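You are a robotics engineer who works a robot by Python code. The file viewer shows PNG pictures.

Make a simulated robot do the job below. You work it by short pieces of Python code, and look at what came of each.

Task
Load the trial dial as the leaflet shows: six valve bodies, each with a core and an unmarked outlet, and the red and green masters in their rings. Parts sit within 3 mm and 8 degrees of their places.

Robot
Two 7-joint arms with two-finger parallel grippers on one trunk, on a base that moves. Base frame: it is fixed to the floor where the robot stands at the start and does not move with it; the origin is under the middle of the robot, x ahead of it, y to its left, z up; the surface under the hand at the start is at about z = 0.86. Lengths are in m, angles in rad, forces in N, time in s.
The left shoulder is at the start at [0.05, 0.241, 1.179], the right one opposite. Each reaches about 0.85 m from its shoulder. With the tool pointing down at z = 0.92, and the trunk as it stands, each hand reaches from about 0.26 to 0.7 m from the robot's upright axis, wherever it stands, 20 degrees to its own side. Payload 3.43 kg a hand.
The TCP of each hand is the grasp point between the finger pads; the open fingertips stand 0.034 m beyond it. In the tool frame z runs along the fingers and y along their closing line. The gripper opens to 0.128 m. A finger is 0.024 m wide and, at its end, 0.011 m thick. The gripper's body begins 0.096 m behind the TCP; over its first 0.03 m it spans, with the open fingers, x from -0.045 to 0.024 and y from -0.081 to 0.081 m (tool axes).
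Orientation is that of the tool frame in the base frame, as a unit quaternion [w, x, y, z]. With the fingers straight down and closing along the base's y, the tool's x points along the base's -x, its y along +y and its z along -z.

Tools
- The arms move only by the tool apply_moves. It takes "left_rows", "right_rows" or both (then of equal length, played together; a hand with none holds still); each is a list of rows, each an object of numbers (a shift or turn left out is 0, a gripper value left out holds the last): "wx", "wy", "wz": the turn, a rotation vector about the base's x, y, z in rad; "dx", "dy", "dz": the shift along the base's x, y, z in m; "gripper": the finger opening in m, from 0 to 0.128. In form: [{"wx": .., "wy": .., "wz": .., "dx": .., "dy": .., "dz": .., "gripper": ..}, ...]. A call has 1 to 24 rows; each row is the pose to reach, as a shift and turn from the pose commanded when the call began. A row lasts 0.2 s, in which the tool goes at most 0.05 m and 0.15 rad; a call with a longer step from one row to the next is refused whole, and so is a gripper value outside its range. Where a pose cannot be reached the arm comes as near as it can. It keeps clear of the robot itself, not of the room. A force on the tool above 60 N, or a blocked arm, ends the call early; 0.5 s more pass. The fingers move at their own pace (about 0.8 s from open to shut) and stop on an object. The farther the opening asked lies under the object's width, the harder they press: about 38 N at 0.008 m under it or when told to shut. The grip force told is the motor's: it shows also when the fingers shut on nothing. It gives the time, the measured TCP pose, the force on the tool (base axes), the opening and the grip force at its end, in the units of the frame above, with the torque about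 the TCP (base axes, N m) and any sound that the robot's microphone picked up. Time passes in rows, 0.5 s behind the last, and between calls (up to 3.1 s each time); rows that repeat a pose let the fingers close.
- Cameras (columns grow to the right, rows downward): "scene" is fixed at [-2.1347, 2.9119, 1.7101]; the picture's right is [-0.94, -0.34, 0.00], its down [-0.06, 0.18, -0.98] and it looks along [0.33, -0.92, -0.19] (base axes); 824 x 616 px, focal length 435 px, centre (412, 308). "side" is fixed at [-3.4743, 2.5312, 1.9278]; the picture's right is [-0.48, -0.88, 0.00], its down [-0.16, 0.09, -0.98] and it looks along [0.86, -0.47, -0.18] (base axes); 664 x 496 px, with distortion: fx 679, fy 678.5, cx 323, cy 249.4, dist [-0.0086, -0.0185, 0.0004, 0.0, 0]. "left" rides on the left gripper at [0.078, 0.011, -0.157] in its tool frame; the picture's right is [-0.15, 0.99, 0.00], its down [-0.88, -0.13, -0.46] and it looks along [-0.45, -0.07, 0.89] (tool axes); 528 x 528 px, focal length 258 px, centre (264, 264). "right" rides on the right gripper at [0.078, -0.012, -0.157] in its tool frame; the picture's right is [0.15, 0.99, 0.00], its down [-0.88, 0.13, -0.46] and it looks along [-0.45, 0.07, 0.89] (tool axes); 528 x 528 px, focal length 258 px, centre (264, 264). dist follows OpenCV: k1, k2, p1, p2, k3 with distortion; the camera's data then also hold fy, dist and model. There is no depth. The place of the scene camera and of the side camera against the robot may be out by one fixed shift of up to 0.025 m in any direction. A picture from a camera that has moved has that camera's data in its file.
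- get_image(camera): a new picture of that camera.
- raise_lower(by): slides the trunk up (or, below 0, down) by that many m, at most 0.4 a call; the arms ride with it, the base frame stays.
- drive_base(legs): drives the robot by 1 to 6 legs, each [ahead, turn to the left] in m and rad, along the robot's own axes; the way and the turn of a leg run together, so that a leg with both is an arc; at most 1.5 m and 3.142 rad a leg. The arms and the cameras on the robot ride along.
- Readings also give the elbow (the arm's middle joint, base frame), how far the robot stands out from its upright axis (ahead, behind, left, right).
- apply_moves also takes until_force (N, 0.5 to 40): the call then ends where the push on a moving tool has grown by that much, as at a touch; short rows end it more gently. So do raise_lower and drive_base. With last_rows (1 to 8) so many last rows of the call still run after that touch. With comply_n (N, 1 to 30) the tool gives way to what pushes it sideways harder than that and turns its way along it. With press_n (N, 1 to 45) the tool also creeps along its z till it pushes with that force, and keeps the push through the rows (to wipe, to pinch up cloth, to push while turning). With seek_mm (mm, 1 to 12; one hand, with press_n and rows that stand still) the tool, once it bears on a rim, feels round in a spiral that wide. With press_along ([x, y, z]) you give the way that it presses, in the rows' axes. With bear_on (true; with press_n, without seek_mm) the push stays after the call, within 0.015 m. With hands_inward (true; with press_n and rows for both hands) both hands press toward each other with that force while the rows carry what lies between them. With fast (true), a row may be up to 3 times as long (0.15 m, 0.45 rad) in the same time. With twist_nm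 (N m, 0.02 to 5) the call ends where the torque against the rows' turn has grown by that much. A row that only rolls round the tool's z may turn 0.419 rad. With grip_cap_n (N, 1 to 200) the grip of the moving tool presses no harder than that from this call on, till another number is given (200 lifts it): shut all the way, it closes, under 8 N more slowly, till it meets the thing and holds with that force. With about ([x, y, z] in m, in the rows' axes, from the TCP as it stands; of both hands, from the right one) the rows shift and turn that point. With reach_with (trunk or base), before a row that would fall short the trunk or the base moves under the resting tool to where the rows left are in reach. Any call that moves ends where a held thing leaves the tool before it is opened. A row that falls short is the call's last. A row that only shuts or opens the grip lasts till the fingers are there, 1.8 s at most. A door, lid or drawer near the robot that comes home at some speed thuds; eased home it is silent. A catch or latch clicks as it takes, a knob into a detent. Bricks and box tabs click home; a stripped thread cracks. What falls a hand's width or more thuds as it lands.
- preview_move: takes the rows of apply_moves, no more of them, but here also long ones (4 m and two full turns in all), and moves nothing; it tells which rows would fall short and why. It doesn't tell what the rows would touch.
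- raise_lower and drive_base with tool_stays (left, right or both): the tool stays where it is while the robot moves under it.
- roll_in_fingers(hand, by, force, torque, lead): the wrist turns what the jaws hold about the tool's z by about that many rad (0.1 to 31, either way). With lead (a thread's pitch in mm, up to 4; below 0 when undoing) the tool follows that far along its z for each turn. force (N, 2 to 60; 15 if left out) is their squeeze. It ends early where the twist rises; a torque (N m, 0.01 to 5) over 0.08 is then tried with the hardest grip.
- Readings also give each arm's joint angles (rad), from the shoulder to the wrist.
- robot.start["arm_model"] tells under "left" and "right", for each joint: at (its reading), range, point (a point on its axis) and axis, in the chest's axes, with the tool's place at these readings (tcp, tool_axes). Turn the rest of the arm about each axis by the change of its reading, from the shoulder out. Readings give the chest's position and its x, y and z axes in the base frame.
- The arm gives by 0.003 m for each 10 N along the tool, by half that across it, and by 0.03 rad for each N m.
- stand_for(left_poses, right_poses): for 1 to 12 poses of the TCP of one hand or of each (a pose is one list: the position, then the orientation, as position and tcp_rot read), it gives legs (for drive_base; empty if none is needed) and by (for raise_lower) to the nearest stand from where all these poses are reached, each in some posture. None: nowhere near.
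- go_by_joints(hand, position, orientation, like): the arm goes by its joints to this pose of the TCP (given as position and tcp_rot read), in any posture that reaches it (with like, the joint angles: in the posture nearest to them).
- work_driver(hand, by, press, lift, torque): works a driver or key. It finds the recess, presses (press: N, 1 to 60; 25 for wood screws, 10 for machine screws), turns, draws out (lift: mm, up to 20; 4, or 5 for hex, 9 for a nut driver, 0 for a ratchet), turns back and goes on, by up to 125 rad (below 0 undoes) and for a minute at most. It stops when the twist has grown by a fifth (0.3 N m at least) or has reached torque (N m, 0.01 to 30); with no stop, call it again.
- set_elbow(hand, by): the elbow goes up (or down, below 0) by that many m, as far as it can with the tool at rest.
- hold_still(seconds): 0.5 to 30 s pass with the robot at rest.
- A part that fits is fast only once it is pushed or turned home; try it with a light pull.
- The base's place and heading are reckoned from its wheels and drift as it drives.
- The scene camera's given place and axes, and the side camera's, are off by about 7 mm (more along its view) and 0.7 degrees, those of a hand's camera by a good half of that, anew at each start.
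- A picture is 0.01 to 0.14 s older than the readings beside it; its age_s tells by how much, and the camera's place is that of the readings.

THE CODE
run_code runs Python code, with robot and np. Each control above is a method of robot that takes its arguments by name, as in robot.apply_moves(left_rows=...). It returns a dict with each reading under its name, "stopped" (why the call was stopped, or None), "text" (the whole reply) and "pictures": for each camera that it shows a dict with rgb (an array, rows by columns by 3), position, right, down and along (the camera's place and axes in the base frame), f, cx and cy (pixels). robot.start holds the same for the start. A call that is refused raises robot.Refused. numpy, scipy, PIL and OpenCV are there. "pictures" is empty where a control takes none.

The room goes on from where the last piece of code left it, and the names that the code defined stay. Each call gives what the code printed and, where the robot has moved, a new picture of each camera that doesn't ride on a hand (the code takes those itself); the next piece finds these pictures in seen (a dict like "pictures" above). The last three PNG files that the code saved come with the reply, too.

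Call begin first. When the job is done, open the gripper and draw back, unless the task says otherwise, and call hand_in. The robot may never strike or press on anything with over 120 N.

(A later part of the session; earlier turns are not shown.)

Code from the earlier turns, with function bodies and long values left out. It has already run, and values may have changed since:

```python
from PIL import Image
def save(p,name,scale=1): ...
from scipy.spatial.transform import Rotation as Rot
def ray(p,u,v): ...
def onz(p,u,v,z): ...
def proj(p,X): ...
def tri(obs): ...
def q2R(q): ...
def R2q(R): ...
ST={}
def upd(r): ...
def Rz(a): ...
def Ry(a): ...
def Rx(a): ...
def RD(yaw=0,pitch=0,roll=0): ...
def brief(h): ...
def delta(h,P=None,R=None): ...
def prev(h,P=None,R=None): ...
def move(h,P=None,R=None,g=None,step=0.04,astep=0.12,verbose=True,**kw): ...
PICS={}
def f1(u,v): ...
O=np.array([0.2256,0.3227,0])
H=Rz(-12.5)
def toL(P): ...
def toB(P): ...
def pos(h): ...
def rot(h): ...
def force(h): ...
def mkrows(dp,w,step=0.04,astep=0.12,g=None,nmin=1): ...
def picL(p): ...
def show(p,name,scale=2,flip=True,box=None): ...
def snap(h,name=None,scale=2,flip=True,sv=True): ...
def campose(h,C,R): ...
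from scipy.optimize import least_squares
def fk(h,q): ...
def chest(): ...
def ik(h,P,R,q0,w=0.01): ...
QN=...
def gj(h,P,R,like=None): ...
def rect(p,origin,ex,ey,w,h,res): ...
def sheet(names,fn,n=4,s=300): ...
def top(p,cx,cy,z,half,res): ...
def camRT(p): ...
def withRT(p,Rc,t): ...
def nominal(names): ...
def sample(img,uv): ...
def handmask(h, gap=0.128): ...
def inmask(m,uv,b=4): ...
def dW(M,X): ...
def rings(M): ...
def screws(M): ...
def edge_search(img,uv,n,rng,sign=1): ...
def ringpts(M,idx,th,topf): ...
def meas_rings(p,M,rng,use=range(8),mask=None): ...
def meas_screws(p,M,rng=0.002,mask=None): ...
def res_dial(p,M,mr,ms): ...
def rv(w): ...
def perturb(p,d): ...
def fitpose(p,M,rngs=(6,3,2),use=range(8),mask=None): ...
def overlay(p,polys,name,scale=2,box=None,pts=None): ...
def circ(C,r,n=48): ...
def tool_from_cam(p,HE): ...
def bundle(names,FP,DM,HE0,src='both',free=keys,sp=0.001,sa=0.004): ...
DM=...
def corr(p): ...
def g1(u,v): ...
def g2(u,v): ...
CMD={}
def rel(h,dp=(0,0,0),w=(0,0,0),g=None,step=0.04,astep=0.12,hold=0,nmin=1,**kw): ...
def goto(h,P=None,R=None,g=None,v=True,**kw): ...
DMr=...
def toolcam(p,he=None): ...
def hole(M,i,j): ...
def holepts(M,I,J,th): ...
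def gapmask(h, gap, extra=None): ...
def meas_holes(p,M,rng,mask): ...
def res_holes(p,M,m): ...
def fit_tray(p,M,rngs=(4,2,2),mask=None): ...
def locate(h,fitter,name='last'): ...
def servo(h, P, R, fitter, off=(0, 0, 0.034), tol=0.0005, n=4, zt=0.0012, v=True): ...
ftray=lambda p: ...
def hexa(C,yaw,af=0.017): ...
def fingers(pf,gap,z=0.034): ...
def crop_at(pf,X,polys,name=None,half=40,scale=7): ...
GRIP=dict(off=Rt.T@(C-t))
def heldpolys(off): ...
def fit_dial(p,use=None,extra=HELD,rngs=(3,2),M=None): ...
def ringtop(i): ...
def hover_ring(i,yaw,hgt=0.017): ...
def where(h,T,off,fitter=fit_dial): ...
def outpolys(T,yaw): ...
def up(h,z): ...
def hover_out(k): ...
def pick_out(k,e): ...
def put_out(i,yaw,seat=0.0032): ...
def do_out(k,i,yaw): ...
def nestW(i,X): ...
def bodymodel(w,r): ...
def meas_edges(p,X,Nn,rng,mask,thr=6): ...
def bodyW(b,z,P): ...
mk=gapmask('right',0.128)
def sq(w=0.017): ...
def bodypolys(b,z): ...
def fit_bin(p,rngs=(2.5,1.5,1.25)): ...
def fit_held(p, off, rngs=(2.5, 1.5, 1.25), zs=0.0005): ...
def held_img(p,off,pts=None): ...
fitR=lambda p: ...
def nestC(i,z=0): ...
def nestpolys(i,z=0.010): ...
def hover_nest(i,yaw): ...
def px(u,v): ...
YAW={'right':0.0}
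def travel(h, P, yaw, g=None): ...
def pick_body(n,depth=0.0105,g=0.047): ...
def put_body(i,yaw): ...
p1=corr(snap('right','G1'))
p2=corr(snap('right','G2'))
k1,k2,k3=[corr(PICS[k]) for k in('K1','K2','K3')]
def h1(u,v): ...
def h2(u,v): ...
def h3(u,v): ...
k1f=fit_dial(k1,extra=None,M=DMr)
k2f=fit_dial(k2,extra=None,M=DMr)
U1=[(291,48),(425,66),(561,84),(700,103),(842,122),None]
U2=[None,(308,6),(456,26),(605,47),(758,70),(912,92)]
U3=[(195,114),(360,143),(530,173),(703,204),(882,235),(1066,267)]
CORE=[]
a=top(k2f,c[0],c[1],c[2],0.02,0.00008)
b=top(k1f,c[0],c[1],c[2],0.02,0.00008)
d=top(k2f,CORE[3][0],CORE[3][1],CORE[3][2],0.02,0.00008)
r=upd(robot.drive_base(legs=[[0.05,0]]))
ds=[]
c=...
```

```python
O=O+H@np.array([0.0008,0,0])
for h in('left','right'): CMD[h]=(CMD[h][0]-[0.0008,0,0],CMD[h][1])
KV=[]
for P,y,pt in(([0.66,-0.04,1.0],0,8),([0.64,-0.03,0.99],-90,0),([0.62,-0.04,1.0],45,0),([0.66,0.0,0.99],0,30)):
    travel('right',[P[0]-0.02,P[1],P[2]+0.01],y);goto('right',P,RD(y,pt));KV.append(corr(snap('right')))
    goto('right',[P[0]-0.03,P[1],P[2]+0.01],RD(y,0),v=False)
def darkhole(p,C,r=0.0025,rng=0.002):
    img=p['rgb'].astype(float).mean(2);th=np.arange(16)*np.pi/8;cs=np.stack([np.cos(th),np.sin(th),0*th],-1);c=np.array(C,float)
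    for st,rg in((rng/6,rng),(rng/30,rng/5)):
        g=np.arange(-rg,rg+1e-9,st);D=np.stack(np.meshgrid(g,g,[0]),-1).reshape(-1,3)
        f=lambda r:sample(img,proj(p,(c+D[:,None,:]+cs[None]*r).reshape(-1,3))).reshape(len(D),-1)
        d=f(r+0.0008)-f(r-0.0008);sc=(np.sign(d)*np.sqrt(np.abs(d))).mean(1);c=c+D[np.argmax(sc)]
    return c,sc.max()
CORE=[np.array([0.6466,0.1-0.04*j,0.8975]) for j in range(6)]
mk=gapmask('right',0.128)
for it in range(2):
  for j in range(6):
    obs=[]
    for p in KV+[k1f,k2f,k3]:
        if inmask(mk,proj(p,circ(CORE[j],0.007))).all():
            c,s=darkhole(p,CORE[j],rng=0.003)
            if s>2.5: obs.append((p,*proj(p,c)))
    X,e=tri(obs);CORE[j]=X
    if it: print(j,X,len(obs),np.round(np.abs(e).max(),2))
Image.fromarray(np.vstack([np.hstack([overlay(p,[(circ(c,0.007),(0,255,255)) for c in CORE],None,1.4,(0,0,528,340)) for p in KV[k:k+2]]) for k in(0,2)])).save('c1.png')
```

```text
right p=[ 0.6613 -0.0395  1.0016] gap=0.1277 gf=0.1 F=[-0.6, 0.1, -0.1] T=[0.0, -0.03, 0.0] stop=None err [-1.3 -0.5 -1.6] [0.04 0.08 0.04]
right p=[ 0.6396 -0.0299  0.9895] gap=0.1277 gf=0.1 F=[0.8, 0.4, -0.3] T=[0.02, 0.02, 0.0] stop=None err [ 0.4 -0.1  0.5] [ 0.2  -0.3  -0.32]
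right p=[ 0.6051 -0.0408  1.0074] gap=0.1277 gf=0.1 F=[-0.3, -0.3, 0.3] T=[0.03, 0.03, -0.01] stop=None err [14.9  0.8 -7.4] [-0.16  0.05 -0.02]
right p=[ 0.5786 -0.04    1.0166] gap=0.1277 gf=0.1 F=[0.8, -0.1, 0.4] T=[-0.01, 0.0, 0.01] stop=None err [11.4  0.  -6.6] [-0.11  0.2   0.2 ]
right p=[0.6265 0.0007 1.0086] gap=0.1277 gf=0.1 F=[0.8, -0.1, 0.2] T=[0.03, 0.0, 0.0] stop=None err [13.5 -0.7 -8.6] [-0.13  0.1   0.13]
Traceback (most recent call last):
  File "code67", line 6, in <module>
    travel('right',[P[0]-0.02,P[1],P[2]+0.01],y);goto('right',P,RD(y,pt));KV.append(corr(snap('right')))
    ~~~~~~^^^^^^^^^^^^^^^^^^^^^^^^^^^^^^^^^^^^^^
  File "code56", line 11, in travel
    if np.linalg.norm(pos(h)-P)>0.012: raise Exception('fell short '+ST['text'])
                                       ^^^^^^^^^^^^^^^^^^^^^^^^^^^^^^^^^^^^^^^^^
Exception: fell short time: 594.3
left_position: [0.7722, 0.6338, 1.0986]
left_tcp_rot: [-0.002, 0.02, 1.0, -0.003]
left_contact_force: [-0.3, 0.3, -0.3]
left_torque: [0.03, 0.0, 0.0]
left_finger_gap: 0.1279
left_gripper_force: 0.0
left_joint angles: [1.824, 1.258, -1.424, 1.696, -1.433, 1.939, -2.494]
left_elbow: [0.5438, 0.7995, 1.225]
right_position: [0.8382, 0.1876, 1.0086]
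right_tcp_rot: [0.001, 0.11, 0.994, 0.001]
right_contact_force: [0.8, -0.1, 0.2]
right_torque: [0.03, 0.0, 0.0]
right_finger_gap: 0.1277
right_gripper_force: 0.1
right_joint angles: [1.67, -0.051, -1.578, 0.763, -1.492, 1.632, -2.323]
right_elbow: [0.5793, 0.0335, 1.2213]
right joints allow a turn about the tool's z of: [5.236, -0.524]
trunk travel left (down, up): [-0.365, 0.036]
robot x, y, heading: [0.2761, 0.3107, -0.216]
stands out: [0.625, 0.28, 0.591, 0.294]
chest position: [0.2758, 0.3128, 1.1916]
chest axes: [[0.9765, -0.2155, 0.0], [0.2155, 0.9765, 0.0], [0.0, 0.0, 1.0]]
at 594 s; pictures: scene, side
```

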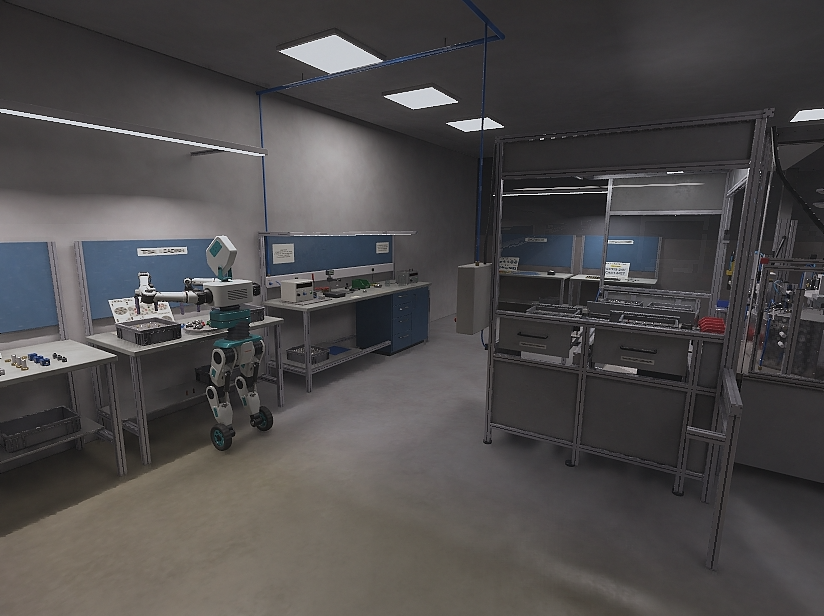

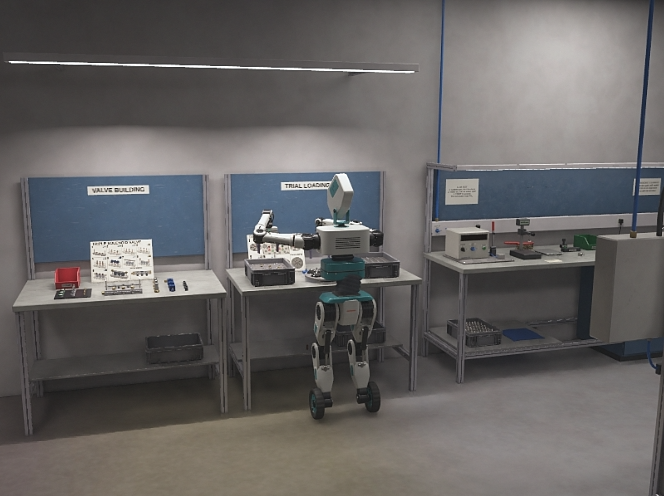

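```python
CMD['right']=(pos('right'),rot('right'));YAW['right']=0
goto('right',[0.66,-0.01,0.995],RD(0,30));KV.append(corr(snap('right')))
goto('right',[0.62,-0.06,1.0],RD(0,0));KV.append(corr(snap('right')))
def darkhole(p,C,r=0.0025,rng=0.002):
    img=p['rgb'].astype(float).mean(2);th=np.arange(16)*np.pi/8;cs=np.stack([np.cos(th),np.sin(th),0*th],-1);c=np.array(C,float)
    for st,rg in((rng/6,rng),(rng/30,rng/5)):
        g=np.arange(-rg,rg+1e-9,st);D=np.stack(np.meshgrid(g,g,[0]),-1).reshape(-1,3)
        f=lambda r:sample(img,proj(p,(c+D[:,None,:]+cs[None]*r).reshape(-1,3))).reshape(len(D),-1)
        d=f(r+0.0008)-f(r-0.0008);sc=(np.sign(d)*np.sqrt(np.abs(d))).mean(1);c=c+D[np.argmax(sc)]
    return c,sc.max()
CORE=[np.array([0.6466,0.1-0.04*j,0.8975]) for j in range(6)]
mk=gapmask('right',0.128)
for it in range(2):
  for j in range(6):
    obs=[]
    for p in KV+[k1,k2,k3]:
        if inmask(mk,proj(p,circ(CORE[j],0.007))).all():
            c,s=darkhole(p,CORE[j],rng=0.003)
            if s>2.5: obs.append((p,*proj(p,c)))
    X,e=tri(obs);CORE[j]=X
    if it: print(j,X,len(obs),np.round(np.abs(e).max(),2))
Image.fromarray(np.vstack([np.hstack([overlay(p,[(circ(c,0.007),(0,255,255)) for c in CORE],None,1.4,(0,0,528,340)) for p in KV[k:k+2]]) for k in(0,2)])).save('c1.png')
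```

```text
right p=[ 0.6612 -0.0102  0.9949] gap=0.1277 gf=0.0 F=[0.0, 0.0, -0.1] T=[-0.01, 0.0, 0.01] stop=None err [-1.2  0.2  0.1] [ 0.26 -0.25 -0.08]
right p=[ 0.6214 -0.0618  0.9996] gap=0.1277 gf=0.1 F=[0.1, -0.3, 0.4] T=[0.03, -0.04, 0.01] stop=None err [-1.4  1.8  0.4] [-0.34 -0.04 -0.44]
0 [0.6453 0.0978 0.8989] 5 2.11
1 [0.6454 0.0584 0.8992] 6 1.68
2 [0.6462 0.0191 0.8985] 7 2.25
3 [ 0.6461 -0.0209  0.8987] 8 1.93
4 [ 0.6462 -0.0603  0.8988] 8 1.57
5 [ 0.6467 -0.1005  0.8956] 6 2.72
at 597 s; pictures: scene, side, c1.png
```

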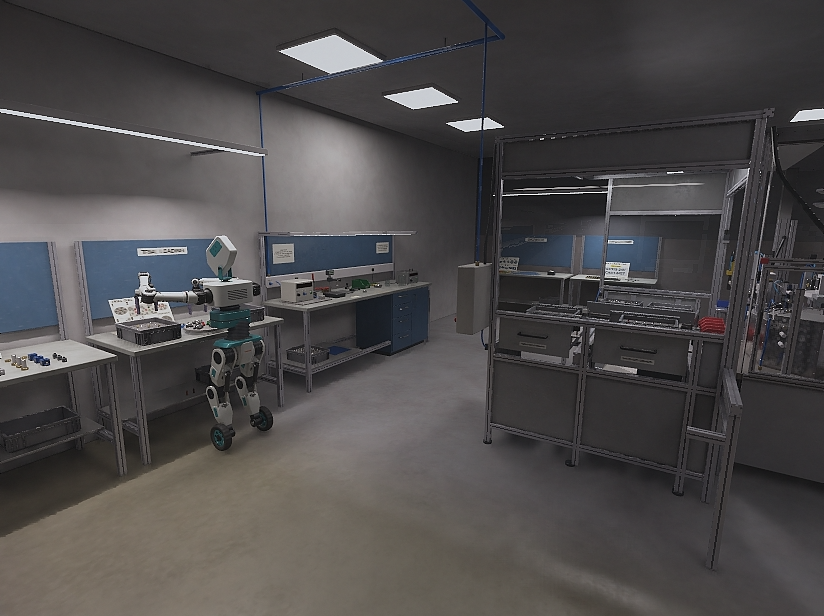

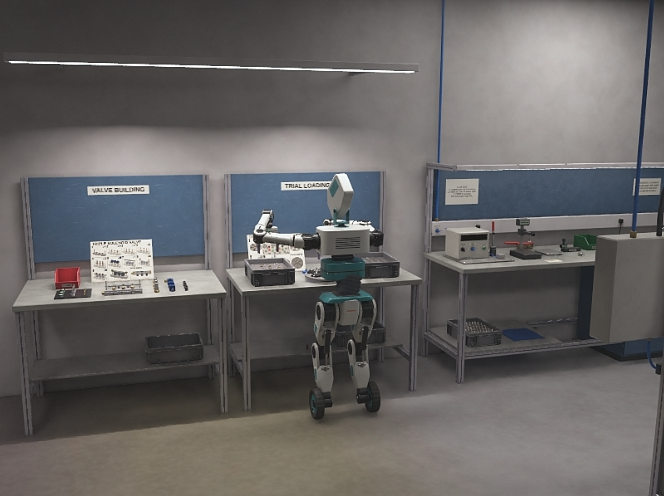

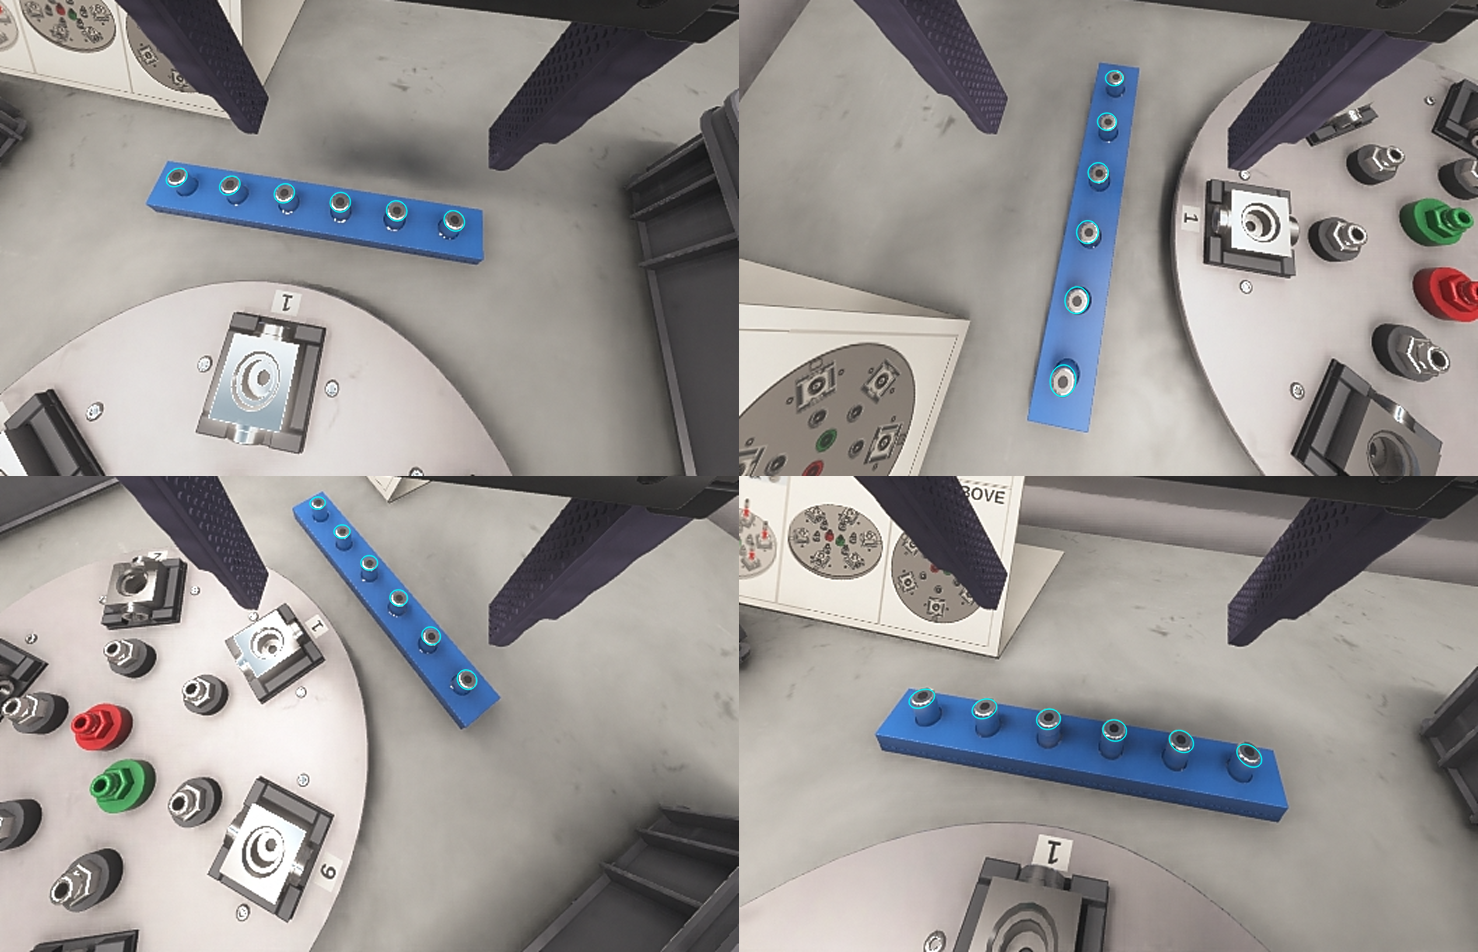

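```python
Vs=KV+[k1,k2,k3];ob=[]
for i,p in enumerate(Vs):
    for j in range(6):
        if inmask(mk,proj(p,circ(CORE[j],0.007))).all():
            c,s=darkhole(p,np.r_[CORE[j][:2],0.898],rng=0.003)
            if s>2.5: ob.append((i,j,proj(p,c)))
sm=[meas_screws(p,DMr,0.003,mk) for p in Vs];SR=screws(DMr)
def f(x):
    ps=[perturb(p,x[13+6*i:19+6*i]) for i,p in enumerate(Vs)]
    r=[(proj(ps[i],np.r_[x[1+2*j:3+2*j],x[0]])-uv)/0.3 for i,j,uv in ob]
    r+=[((proj(p,SR[m['j']])-m['uv'])/0.5).ravel() for p,m in zip(ps,sm) if len(m['j'])]
    return np.r_[np.concatenate(r),(x[13:].reshape(-1,6)/np.array([.0006]*3+[.001]*3)).ravel()]
s=least_squares(f,np.r_[0.898,np.array(CORE)[:,:2].ravel(),np.zeros(6*len(Vs))],loss='soft_l1',x_scale=1e-3)
CORE=[np.r_[s.x[1+2*j:3+2*j],s.x[0]] for j in range(6)];print(np.array(CORE),np.median(np.abs(s.fun)))
INSTRIP=list(range(6))
def fit_strip(p):
    h=p['hand'];M=DMr if h=='right' else DM;mask=gapmask(h,p['gap']);p0=p;S=screws(M)
    for rng in(0.003,0.0015):
        o=[]
        for j in INSTRIP:
            if inmask(mask,proj(p,circ(CORE[j],0.004))).all():
                c,sc=darkhole(p,CORE[j],rng=rng)
                if sc>2.0: o.append((CORE[j],proj(p,c),0.3))
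        m=meas_screws(p,M,rng,mask);o+=[(S[j],uv,0.6) for j,uv in zip(m['j'],m['uv'])]
        d0=np.r_[p['position']-p0['position'],Rot.from_matrix(camRT(p)[0]@camRT(p0)[0].T).as_rotvec()]
        s=least_squares(lambda d:np.concatenate([(proj(perturb(p,d),X)-uv)/w for X,uv,w in o]+[(d0+d)/np.array([.0008]*3+[.001]*3)]),np.zeros(6),loss='soft_l1',x_scale=1e-3);p=perturb(p,s.x)
    p['q']=len(o);p['pts']=np.array([uv for _,uv,_ in o]);return p
def corepolys(C): return [(circ(C,0.007),(0,255,255)),(circ(C,0.0025),(0,255,255))]
def pick_core(h,j,depth=0.012,yaw=0):
    C=CORE[j];R=RD(yaw)
    up(h,1.02);travel(h,[C[0]-0.01,C[1],1.0],yaw,g=0.026)
    goto(h,C+[0,0,0.034+0.016],R,v=False)
    pf,e=servo(h,C+[0,0,0.007],R,fit_strip,tol=0.0012,zt=0.002,n=2);CMD[h]=(pf['t'],pf['Rt'])
    a=crop_at(pf,C,corepolys(C)+fingers(pf,0.026))
    r=rel(h,np.r_[e[:2]*0.7,-0.007-depth+e[2]+0.001],step=0.004,until_force=5)
    if r['stopped']: print(r['text']);raise Exception('stopped')
    pf,e=servo(h,C-[0,0,depth],R,fit_strip,tol=0.0006,zt=0.0012,n=4);CMD[h]=(pf['t'],pf['Rt'])
    rel(h,g=0.0,hold=2);print(brief(h),pf['q'])
    if not 0.0105<ST[h+'_finger_gap']<0.015: raise Exception('odd gap')
    pf,t,Rt=locate(h,fit_strip);off=Rt.T@(C-t);print('off',off*1000)
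    r=rel(h,[0,0,0.018],step=0.002,until_force=6)
    if r['stopped']: print(r['text']);raise Exception('stopped')
    rel(h,[0,0,0.04],step=0.012);INSTRIP.remove(j)
    p=snap(h,'held',sv=False);q=toolcam(p);o2,sc=darkhole(q,off,rng=0.002);print(brief(h),'held',o2*1000,sc)
    GRIP['off']=o2 if sc>1.5 else off;GRIP['off0']=off
    return np.hstack([a,crop_at(q,o2,corepolys(o2))])
Image.fromarray(pick_core('right',5)).save('c1.png');show(PICS['held'],'c2')
```

```text
[[ 0.6452  0.0985  0.8985]
 [ 0.6453  0.059   0.8985]
 [ 0.6454  0.0194  0.8985]
 [ 0.6454 -0.0205  0.8985]
 [ 0.6454 -0.0602  0.8985]
 [ 0.6456 -0.0999  0.8985]] 0.3570778933340459
  servo [-0.4  -2.2  -9.51] [-0.05  0.01  0.12] vs reading [-0.1  0.6  0. ]
  servo [ 0.45  1.28 -0.5 ] [0.12 0.23 0.06] vs reading [-0.7  0.6  1. ]
  servo [ 0.34 -0.32  0.37] [0.09 0.13 0.09] vs reading [-0.3  0.5  1.2]
  servo [-0.8   1.96 -0.19] [0.12 0.14 0.04] vs reading [-0.7  0.1  1.1]
  servo [ 0.44  0.08 -0.23] [0.15 0.2  0.06] vs reading [ 0.  -0.1  0.2]
right p=[ 0.6457 -0.0997  0.9203] gap=0.0123 gf=38.3 F=[-0.3, -0.5, 0.1] T=[0.01, 0.04, -0.03] stop=None 7
off [-0.5107 -0.0399 22.1549]
right p=[ 0.6434 -0.1009  0.9764] gap=0.0123 gf=38.2 F=[0.3, 0.3, -1.3] T=[-0.01, -0.03, 0.0] stop=None held [-0.3773  0.0934 22.1549] 5.811550528661959
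at 607 s; pictures: scene, side, c1.png, c2.png
```

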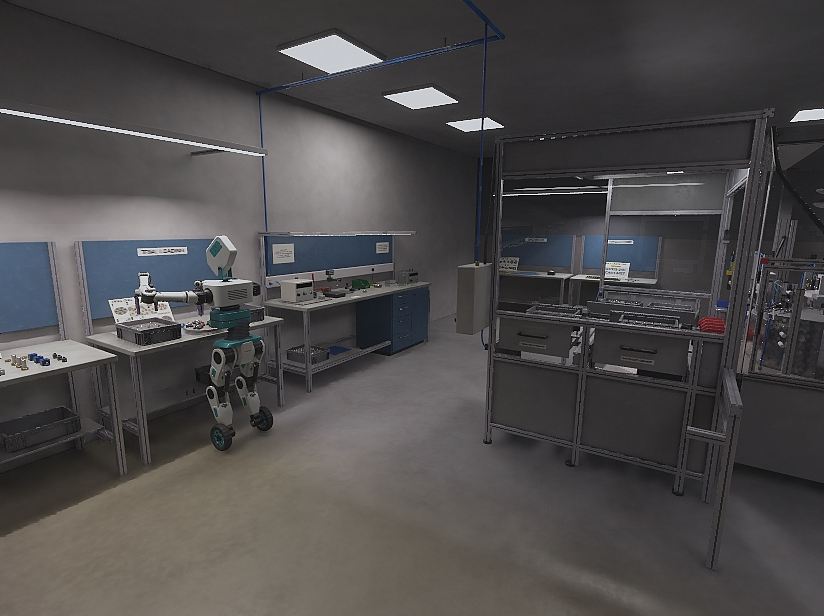

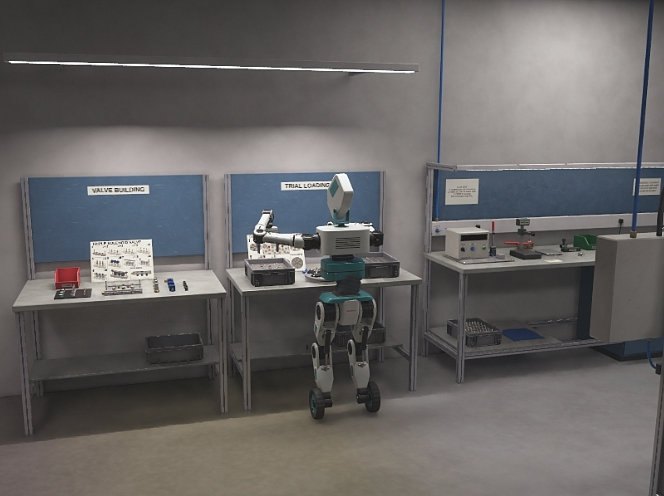

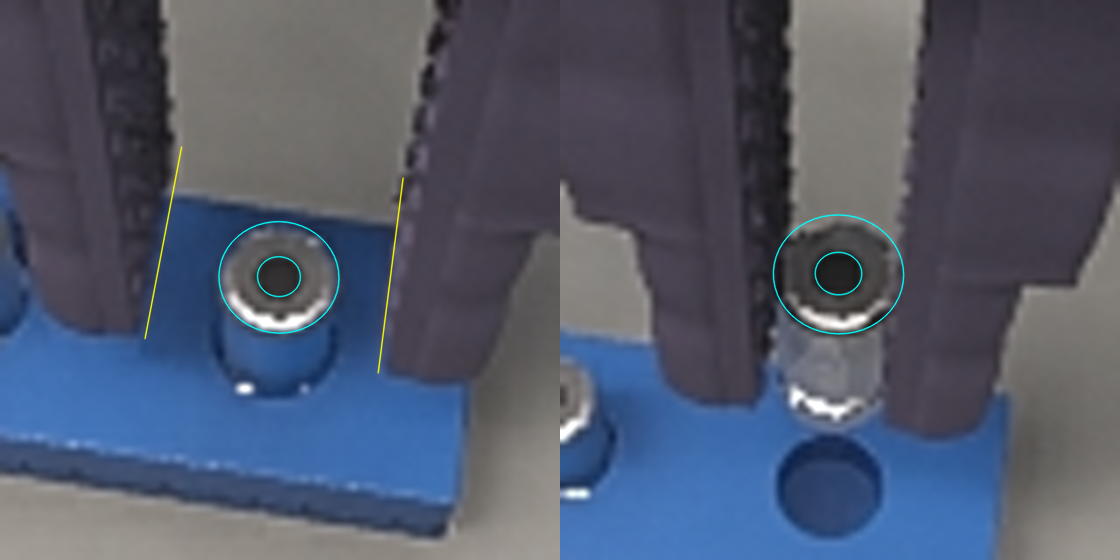

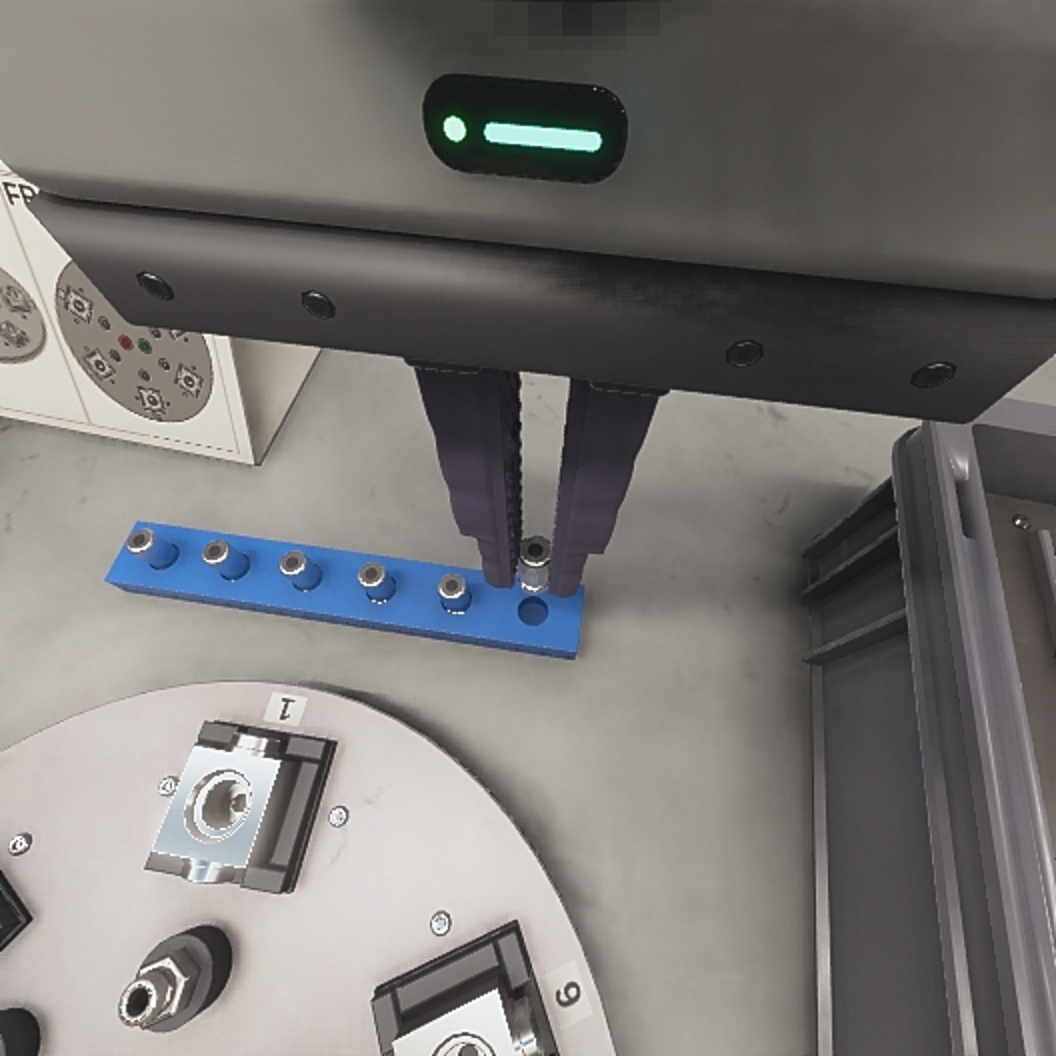

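```python
q=toolcam(PICS['held']);off=GRIP['off'];c=np.clip(proj(q,off),40,488);u0,v0=int(c[0])-40,int(c[1])-40
o,d=ray(q,u0+80-(830-560)/7,v0+80-428/7)
for r_ in(0.0055,0.0065): print('length',(o+d*(off[0]+r_-o[0])/d[0]-off)*1000)
HELDC=np.array([[x,y,z] for x in(-.009,.009) for y in(-.009,.009) for z in(0.018,0.062)])
def fitC(p): return fit_dial(p,extra=HELDC,M=DMr if p['hand']=='right' else DM)
def nestM(h,i,z=0):
    M=DMr if h=='right' else DM;return dW(M,Rz(60*i)@[M['sr'],0,z])
def fit_nestbody(pf,i,mask=None):
    h=pf['hand'];c=nestM(h,i,0.024);b=np.array([c[0],c[1],60*i]);P,N=bodymodel(0.0171,0.0116)
    mask=gapmask(h,pf['gap'],HELDC) if mask is None else mask
    for rng in(2,1.25,1.25):
        ok,uv,nn=meas_edges(pf,bodyW(b,c[2],P),N@Rz(b[2]).T,rng,mask)
        s=least_squares(lambda x:np.r_[((proj(pf,bodyW(x*[1,1,1000],c[2],P[ok]))-uv[ok])*nn[ok]).sum(1)/0.8,(x[:2]-c[:2])/0.0006,(x[2]*1000-60*i)/1.0],b/[1,1,1000],loss='soft_l1',x_scale=1e-3);b=s.x*[1,1,1000]
    return np.array([b[0],b[1],c[2]]),b,ok.sum()
def hover_core(h,i,yaw):
    T=nestM(h,i,0.024);R=RD(yaw);off=GRIP['off']
    up(h,1.02);travel(h,[T[0],T[1],1.02],yaw)
    pf,t,Rt=locate(h,fitC);T2,b,n=fit_nestbody(pf,i);print('bore',(T2-T)*1000,b[2]-60*i,n,pf['q'])
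    o2,sc=darkhole(toolcam(pf),off);print('held',o2*1000,sc)
    if sc>2.5 and np.linalg.norm(o2-off)>0.001: raise Exception('moved in hand')
    a=crop_at(pf,T2,bodypolys(b,T2[2]),None,56,5)
    pf,e=servo(h,T2+[0,0,0.05],R,fitC,off=off,tol=0.0015,zt=0.002,n=2,v=False);CMD[h]=(pf['t'],pf['Rt'])
    return T2,a
h='right';T,a=hover_core(h,5,-60);R=RD(-60)
pf,e=servo(h,T+[0,0,0.039],R,fitC,off=off,tol=0.0006,n=4);CMD[h]=(pf['t'],pf['Rt'])
b=crop_at(pf,T+[0,0,0.01],[(circ(T,0.0116),(0,255,255))],None)
r=rel(h,np.r_[e[:2]*0.5,-0.018+e[2]],step=0.00075,until_force=4);e=where(h,T,off,fitC)
c=crop_at(PICS['last'],T+[0,0,0.01],[(circ(T,0.0116),(0,255,255))],None)
Image.fromarray(np.hstack([a,b,c])).save('c1.png')
```

```text
length [ 5.5    -0.3828 34.0139]
length [ 6.5    -0.4901 31.1588]
bore [0.1978 0.2733 0.    ] -0.3682772453067287 40 (262, 8, 0.19)
held [-0.5107  0.0934 22.1549] 4.220367732944622
  servo [ -0.23   0.05 -12.7 ] [-0.1  -0.26 -0.42] vs reading [-0.8 -0.4 -0.5]
  servo [ 1.52 -1.7   1.03] [-0.37  0.12  0.04] vs reading [ 1.  -0.4 -0.4]
  servo [-0.74  0.39  1.66] [-0.4   0.14  0.15] vs reading [ 0.5 -0.4  0.4]
  servo [0.32 0.68 0.36] [0.35 0.02 0.12] vs reading [0.3 0.  0.1]
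  servo [-0.19 -0.6   0.56] [ 0.32 -0.04  0.11] vs reading [-0.  -0.4 -0.1]
  at [ 1.14  0.43 22.32] F [-2.4 -1.3  0.3] stop None
at 618 s; pictures: scene, side, c1.png
```

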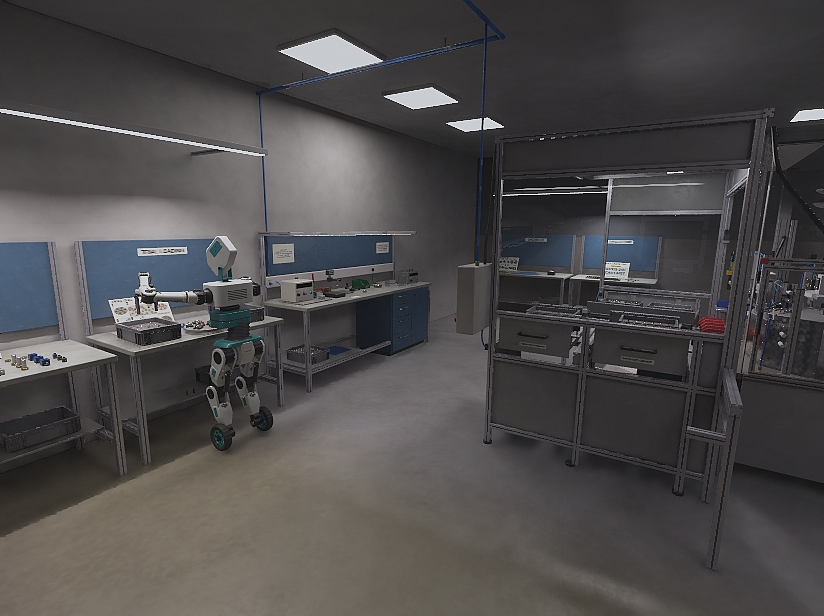

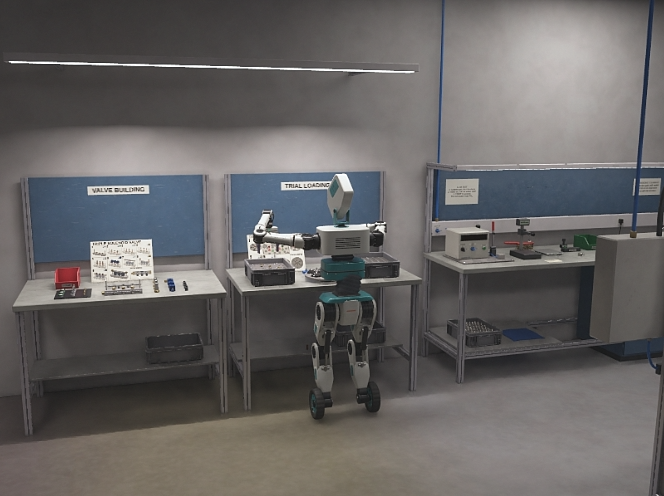

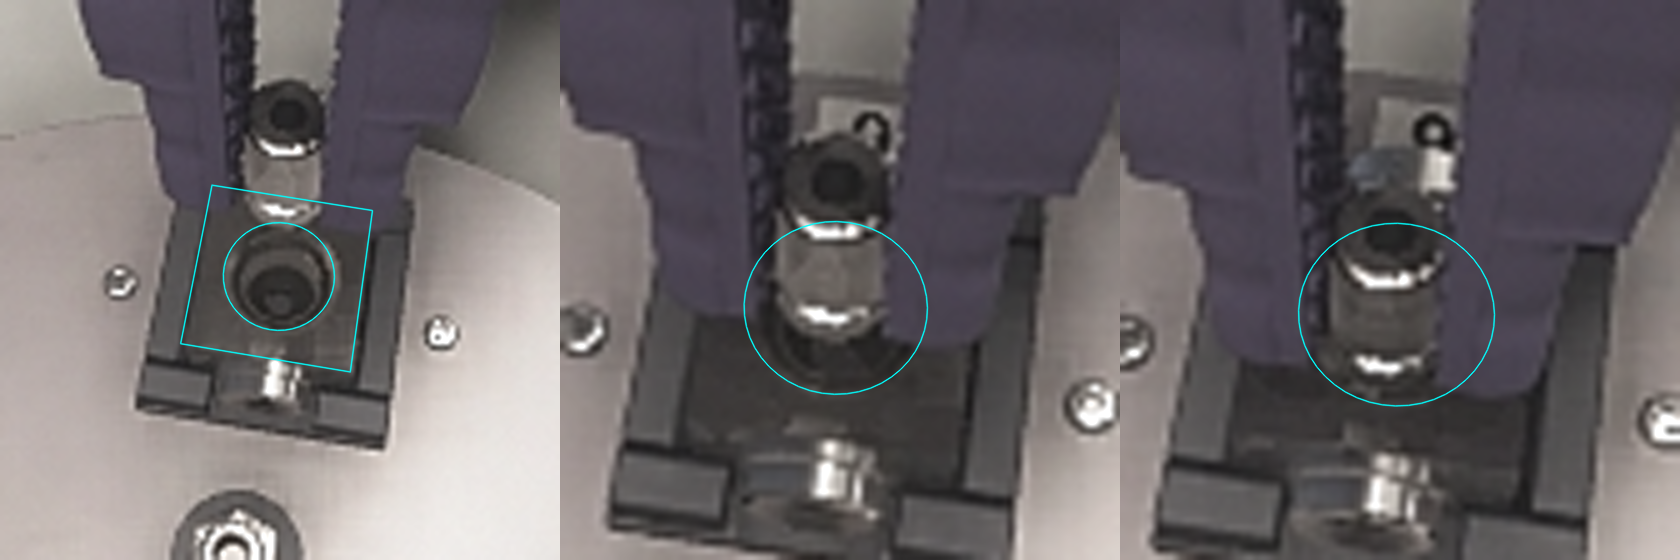

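```python
r=rel(h,[-0.0008,-0.0003,-0.011],step=0.0006,until_force=4.5);e=where(h,T,off,fitC)
if r['stopped']:
    r=rel(h,[0,0,-0.003],step=0.0005,hold=2,until_force=7);e=where(h,T,off,fitC)
print('tips above body',(e[2]-(0.034-off[2]))*1000,darkhole(toolcam(PICS['last']),off))
crop_at(PICS['last'],T+[0,0,0.01],[(circ(T,0.0116),(0,255,255))],'c1');
```

```text
at [-0.03  0.14 15.69] F [-0.5 -0.4  0. ] stop stopped in row 15 (right hand): the forc
  at [-0.03  0.1  15.6 ] F [0.1 0.4 5.4] stop None
tips above body 3.7534194232092637 (array([-0.0004,  0.0001,  0.0222]), np.float64(4.301306830664333))
at 623 s; pictures: scene, side, c1.png
```

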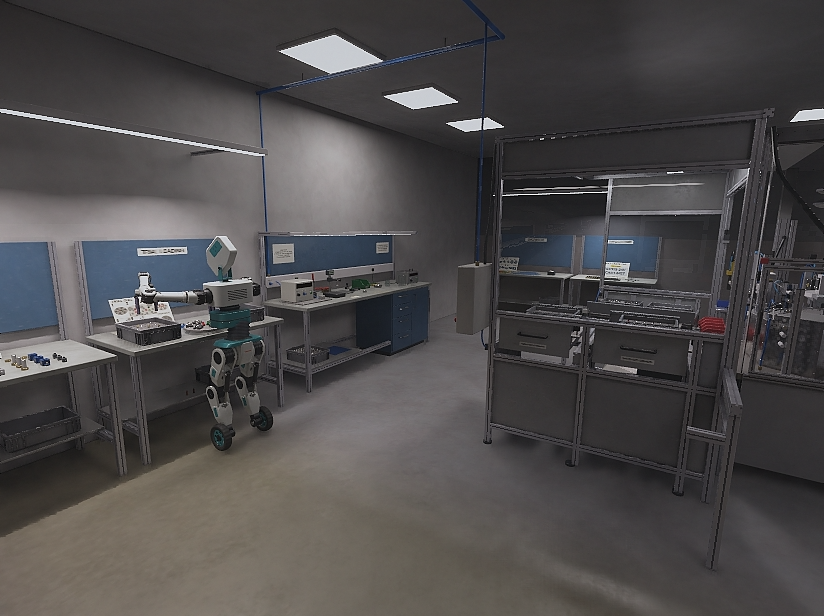

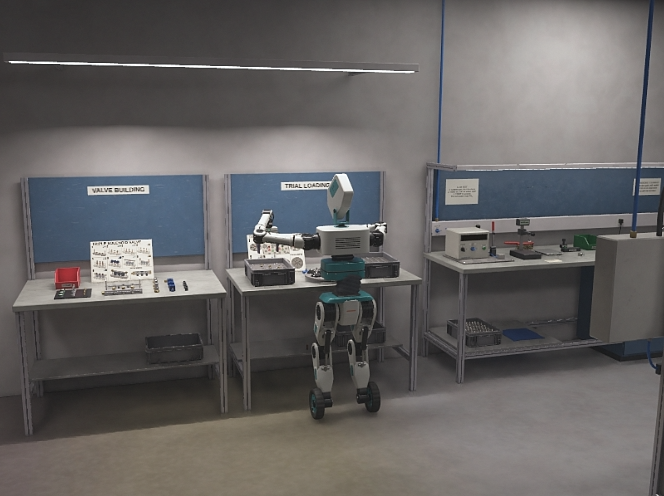

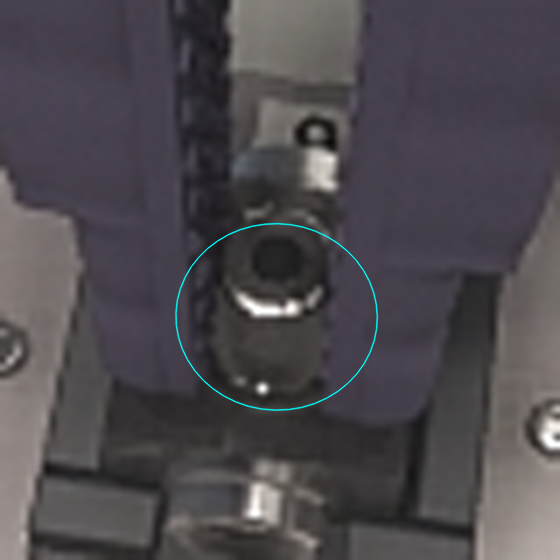

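```python
def release_core(h,T):
    rel(h,g=0.026,hold=2);rel(h,[0,0,0.03],step=0.008)
    pf,t,Rt=locate(h,fitC);CMD[h]=(t,Rt);c,sc=darkhole(pf,T+[0,0,0.0156]);print('  top off by',np.round((c-T-[0,0,0.0156])*1000,2),sc)
    return crop_at(pf,T+[0,0,0.01],[(circ(T,0.0116),(0,255,255)),(circ(T+[0,0,0.0156],0.0065),(255,255,0))],None)
def put_core(h,i,yaw):
    T,a=hover_core(h,i,yaw);R=RD(yaw);off=GRIP['off']
    for attempt in range(4):
        pf,e=servo(h,T+[0,0,0.033],R,fitC,off=off,tol=0.0006,n=4);CMD[h]=(pf['t'],pf['Rt'])
        r=rel(h,np.r_[e[:2]*0.5,-0.011+e[2]],step=0.00075,until_force=4);e=where(h,T,off,fitC)
        if e[2]<0.026:
            for k in range(2):
                r=rel(h,np.r_[-e[:2]*0.7,-(e[2]-0.012)],step=0.0006,until_force=4.5+2*k);e=where(h,T,off,fitC)
                if e[2]<0.017: break
            if e[2]<0.017: break
        print('not in; again');rel(h,[0,0,0.003])
    else: raise Exception('not seated')
    return np.hstack([a,release_core(h,T)])
rel(h,[0,0,0.001]);c0=release_core('right',T);Image.fromarray(c0).save('c2.png')
a=pick_core('right',4);b=put_core('right',4,-120);Image.fromarray(np.hstack([a[:,560:],b])).save('c1.png')
```

```text
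top off by [-2.13  1.87 -0.  ] 5.691072703200038
  servo [ 0.68 -0.17 -9.47] [ 0.44  0.09 -0.24] vs reading [-1.3  0.4 -0. ]
  servo [1.61 0.63 0.77] [-0.03 -0.12  0.36] vs reading [ 0.3 -0.5  0. ]
  servo [-1.   -0.96 -2.62] [-0.06 -0.1   0.35] vs reading [-0.7 -0.1  1.6]
  servo [-0.49  1.18  0.35] [-0.02 -0.07  0.33] vs reading [-0.6  0.6  0.8]
  servo [-0.49 -1.15  0.36] [-0.01 -0.1   0.33] vs reading [-0.4  0.   1. ]
  servo [-0.05  0.28  0.51] [-0.04 -0.07  0.28] vs reading [ 0.2 -0.6 -0.3]
right p=[ 0.6452 -0.0604  0.9202] gap=0.0124 gf=38.4 F=[0.6, -0.2, -0.9] T=[0.0, -0.02, 0.02] stop=None 7
off [-0.0158  0.4393 21.6533]
right p=[ 0.6458 -0.061   0.9774] gap=0.0124 gf=38.1 F=[-0.2, 1.0, -0.2] T=[0.0, 0.02, 0.02] stop=None held [ 0.1842  0.1059 21.6533] 6.11904148710831
bore [-0.907   0.0356  0.    ] 0.38643879485726984 34 (265, 7, 0.16)
held [ 0.1842  0.0393 21.6533] 10.176577275630269
  servo [ -0.72   1.21 -18.24] [-0.   -0.05  0.01] vs reading [ 0.1 -0.6 -0.7]
  servo [ 0.53 -1.07 -0.69] [ 0.05 -0.02 -0.03] vs reading [ 1.2 -0.3  0.5]
  servo [ 0.34  0.35 -0.76] [ 0.05 -0.07 -0.04] vs reading [0.9 0.7 0.4]
  at [-0.26 -0.35 22.48] F [ 0.1  0.8 -0.6] stop None
  at [ 0.61 -0.19 16.03] F [0.1 0.  0.6] stop stopped in row 15 (right hand): the forc
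  top off by [ 0.73 -0.13 -0.  ] 9.950551062835034
at 654 s; pictures: scene, side, c2.png, c1.png
```

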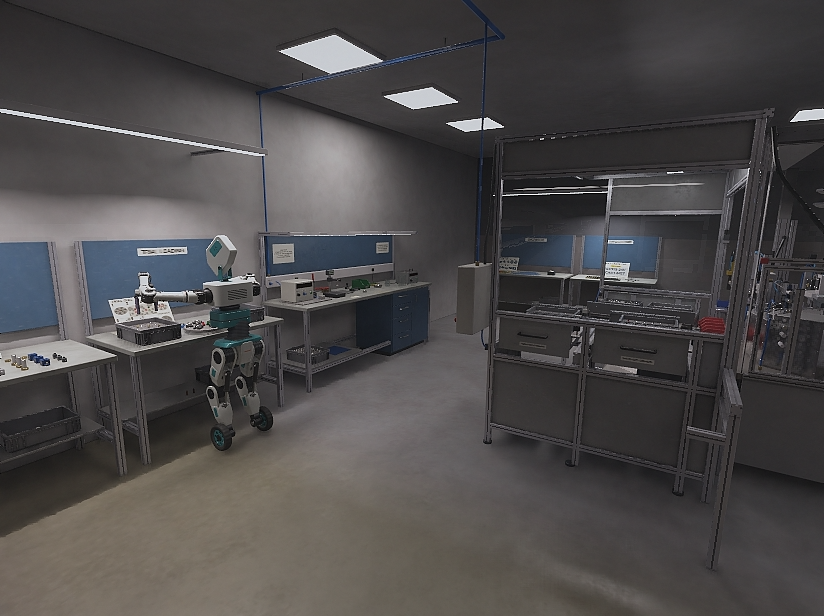

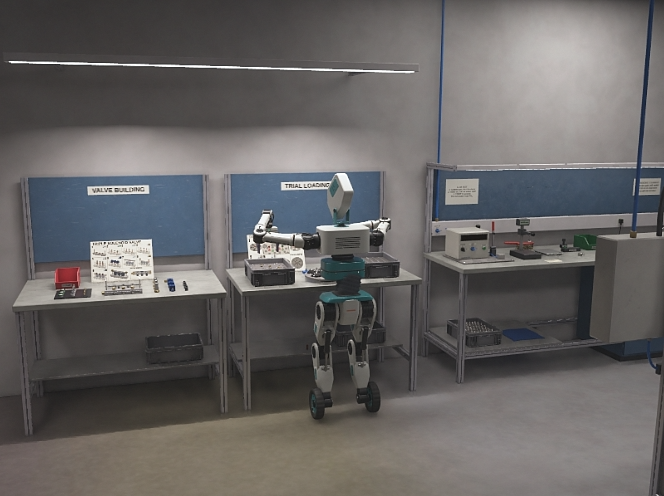

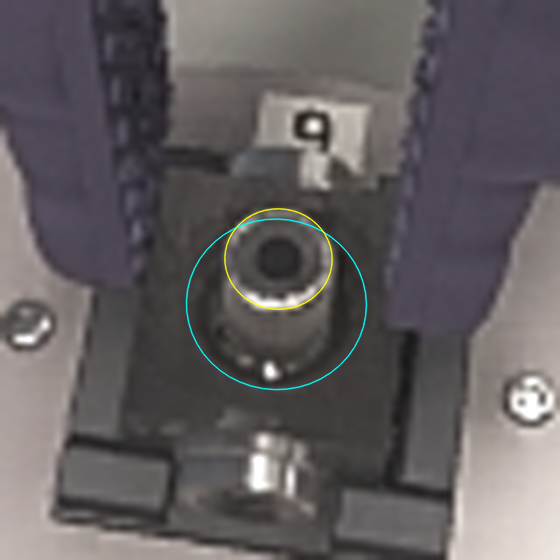

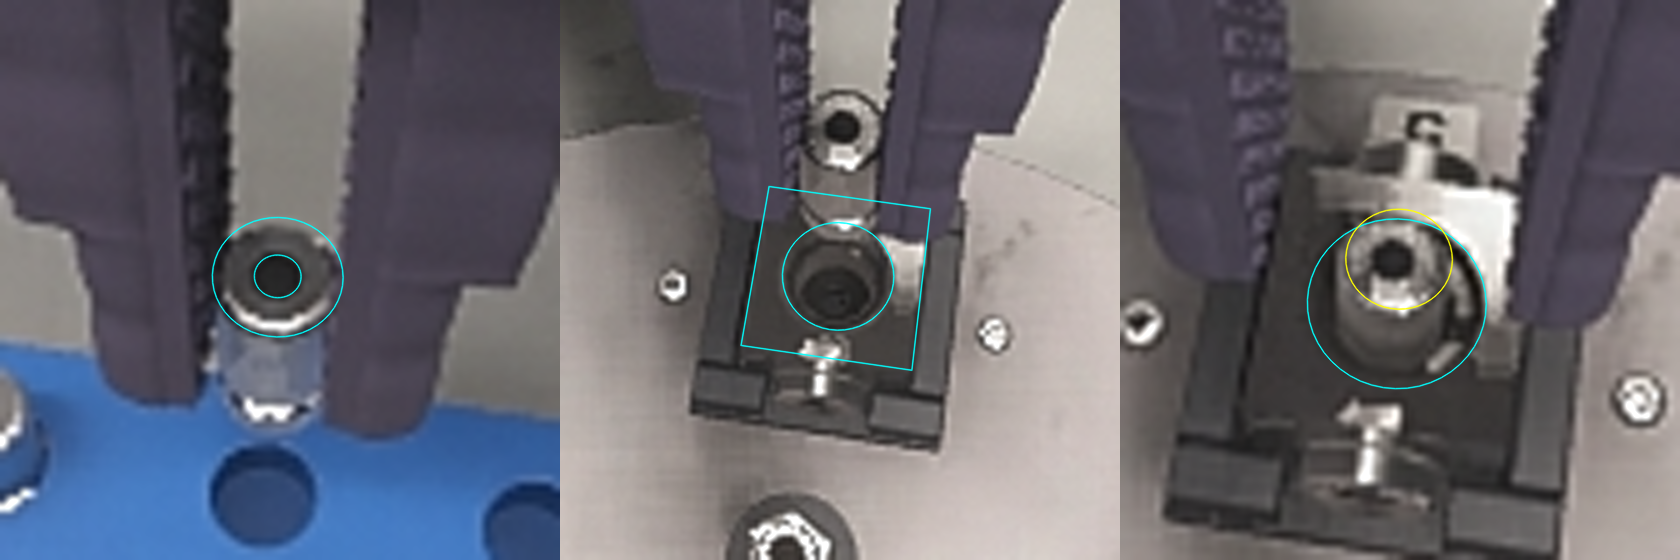

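```python
up('right',1.02)
print(prev('right',nestC(3,0.12),RD(-180))['text']);print(prev('right',nestC(3,0.06),RD(-180))['text'])
print(ik('right',CORE[3]+[0,0,0.022],RD(0),QN['right']))
a=pick_core('right',3);Image.fromarray(a).save('c1.png')
```

```text
every row is in reach
every row is in reach
(array([ 1.5652, -0.0629, -1.7505,  0.6582, -1.4318,  1.4567, -2.4278]), np.float64(1.7886720761571823e-05), np.float64(0.0003703717274121549), array([ 0.4068, -0.201 ,  1.1878]))
  servo [ 0.31 -1.01 -9.8 ] [-0.05  0.04 -0.22] vs reading [-0.3 -0.  -0.4]
  servo [-0.6   0.55  1.39] [ 0.01  0.01 -0.14] vs reading [-0.6 -0.5 -0.4]
  servo [ 1.4   1.71 -1.15] [ 0.02  0.06 -0.14] vs reading [-0.8 -0.5  0.8]
  servo [-1.21  0.28  0.47] [-0.    0.01 -0.18] vs reading [-0.5  0.1  0.1]
  servo [ 0.39 -0.22 -0.61] [ 0.02  0.09 -0.14] vs reading [-0.2 -0.9  0.4]
right p=[ 0.6455 -0.0195  0.9207] gap=0.0125 gf=38.1 F=[0.1, 0.1, 0.2] T=[-0.02, -0.01, 0.0] stop=None 6
off [-0.452  -0.2294 22.5479]
right p=[ 0.6457 -0.0191  0.9791] gap=0.0125 gf=37.8 F=[-0.3, 0.3, -0.3] T=[-0.05, -0.04, -0.02] stop=None held [-0.252   0.104  22.5479] 6.540283602219944
at 667 s; pictures: scene, side, c1.png
```

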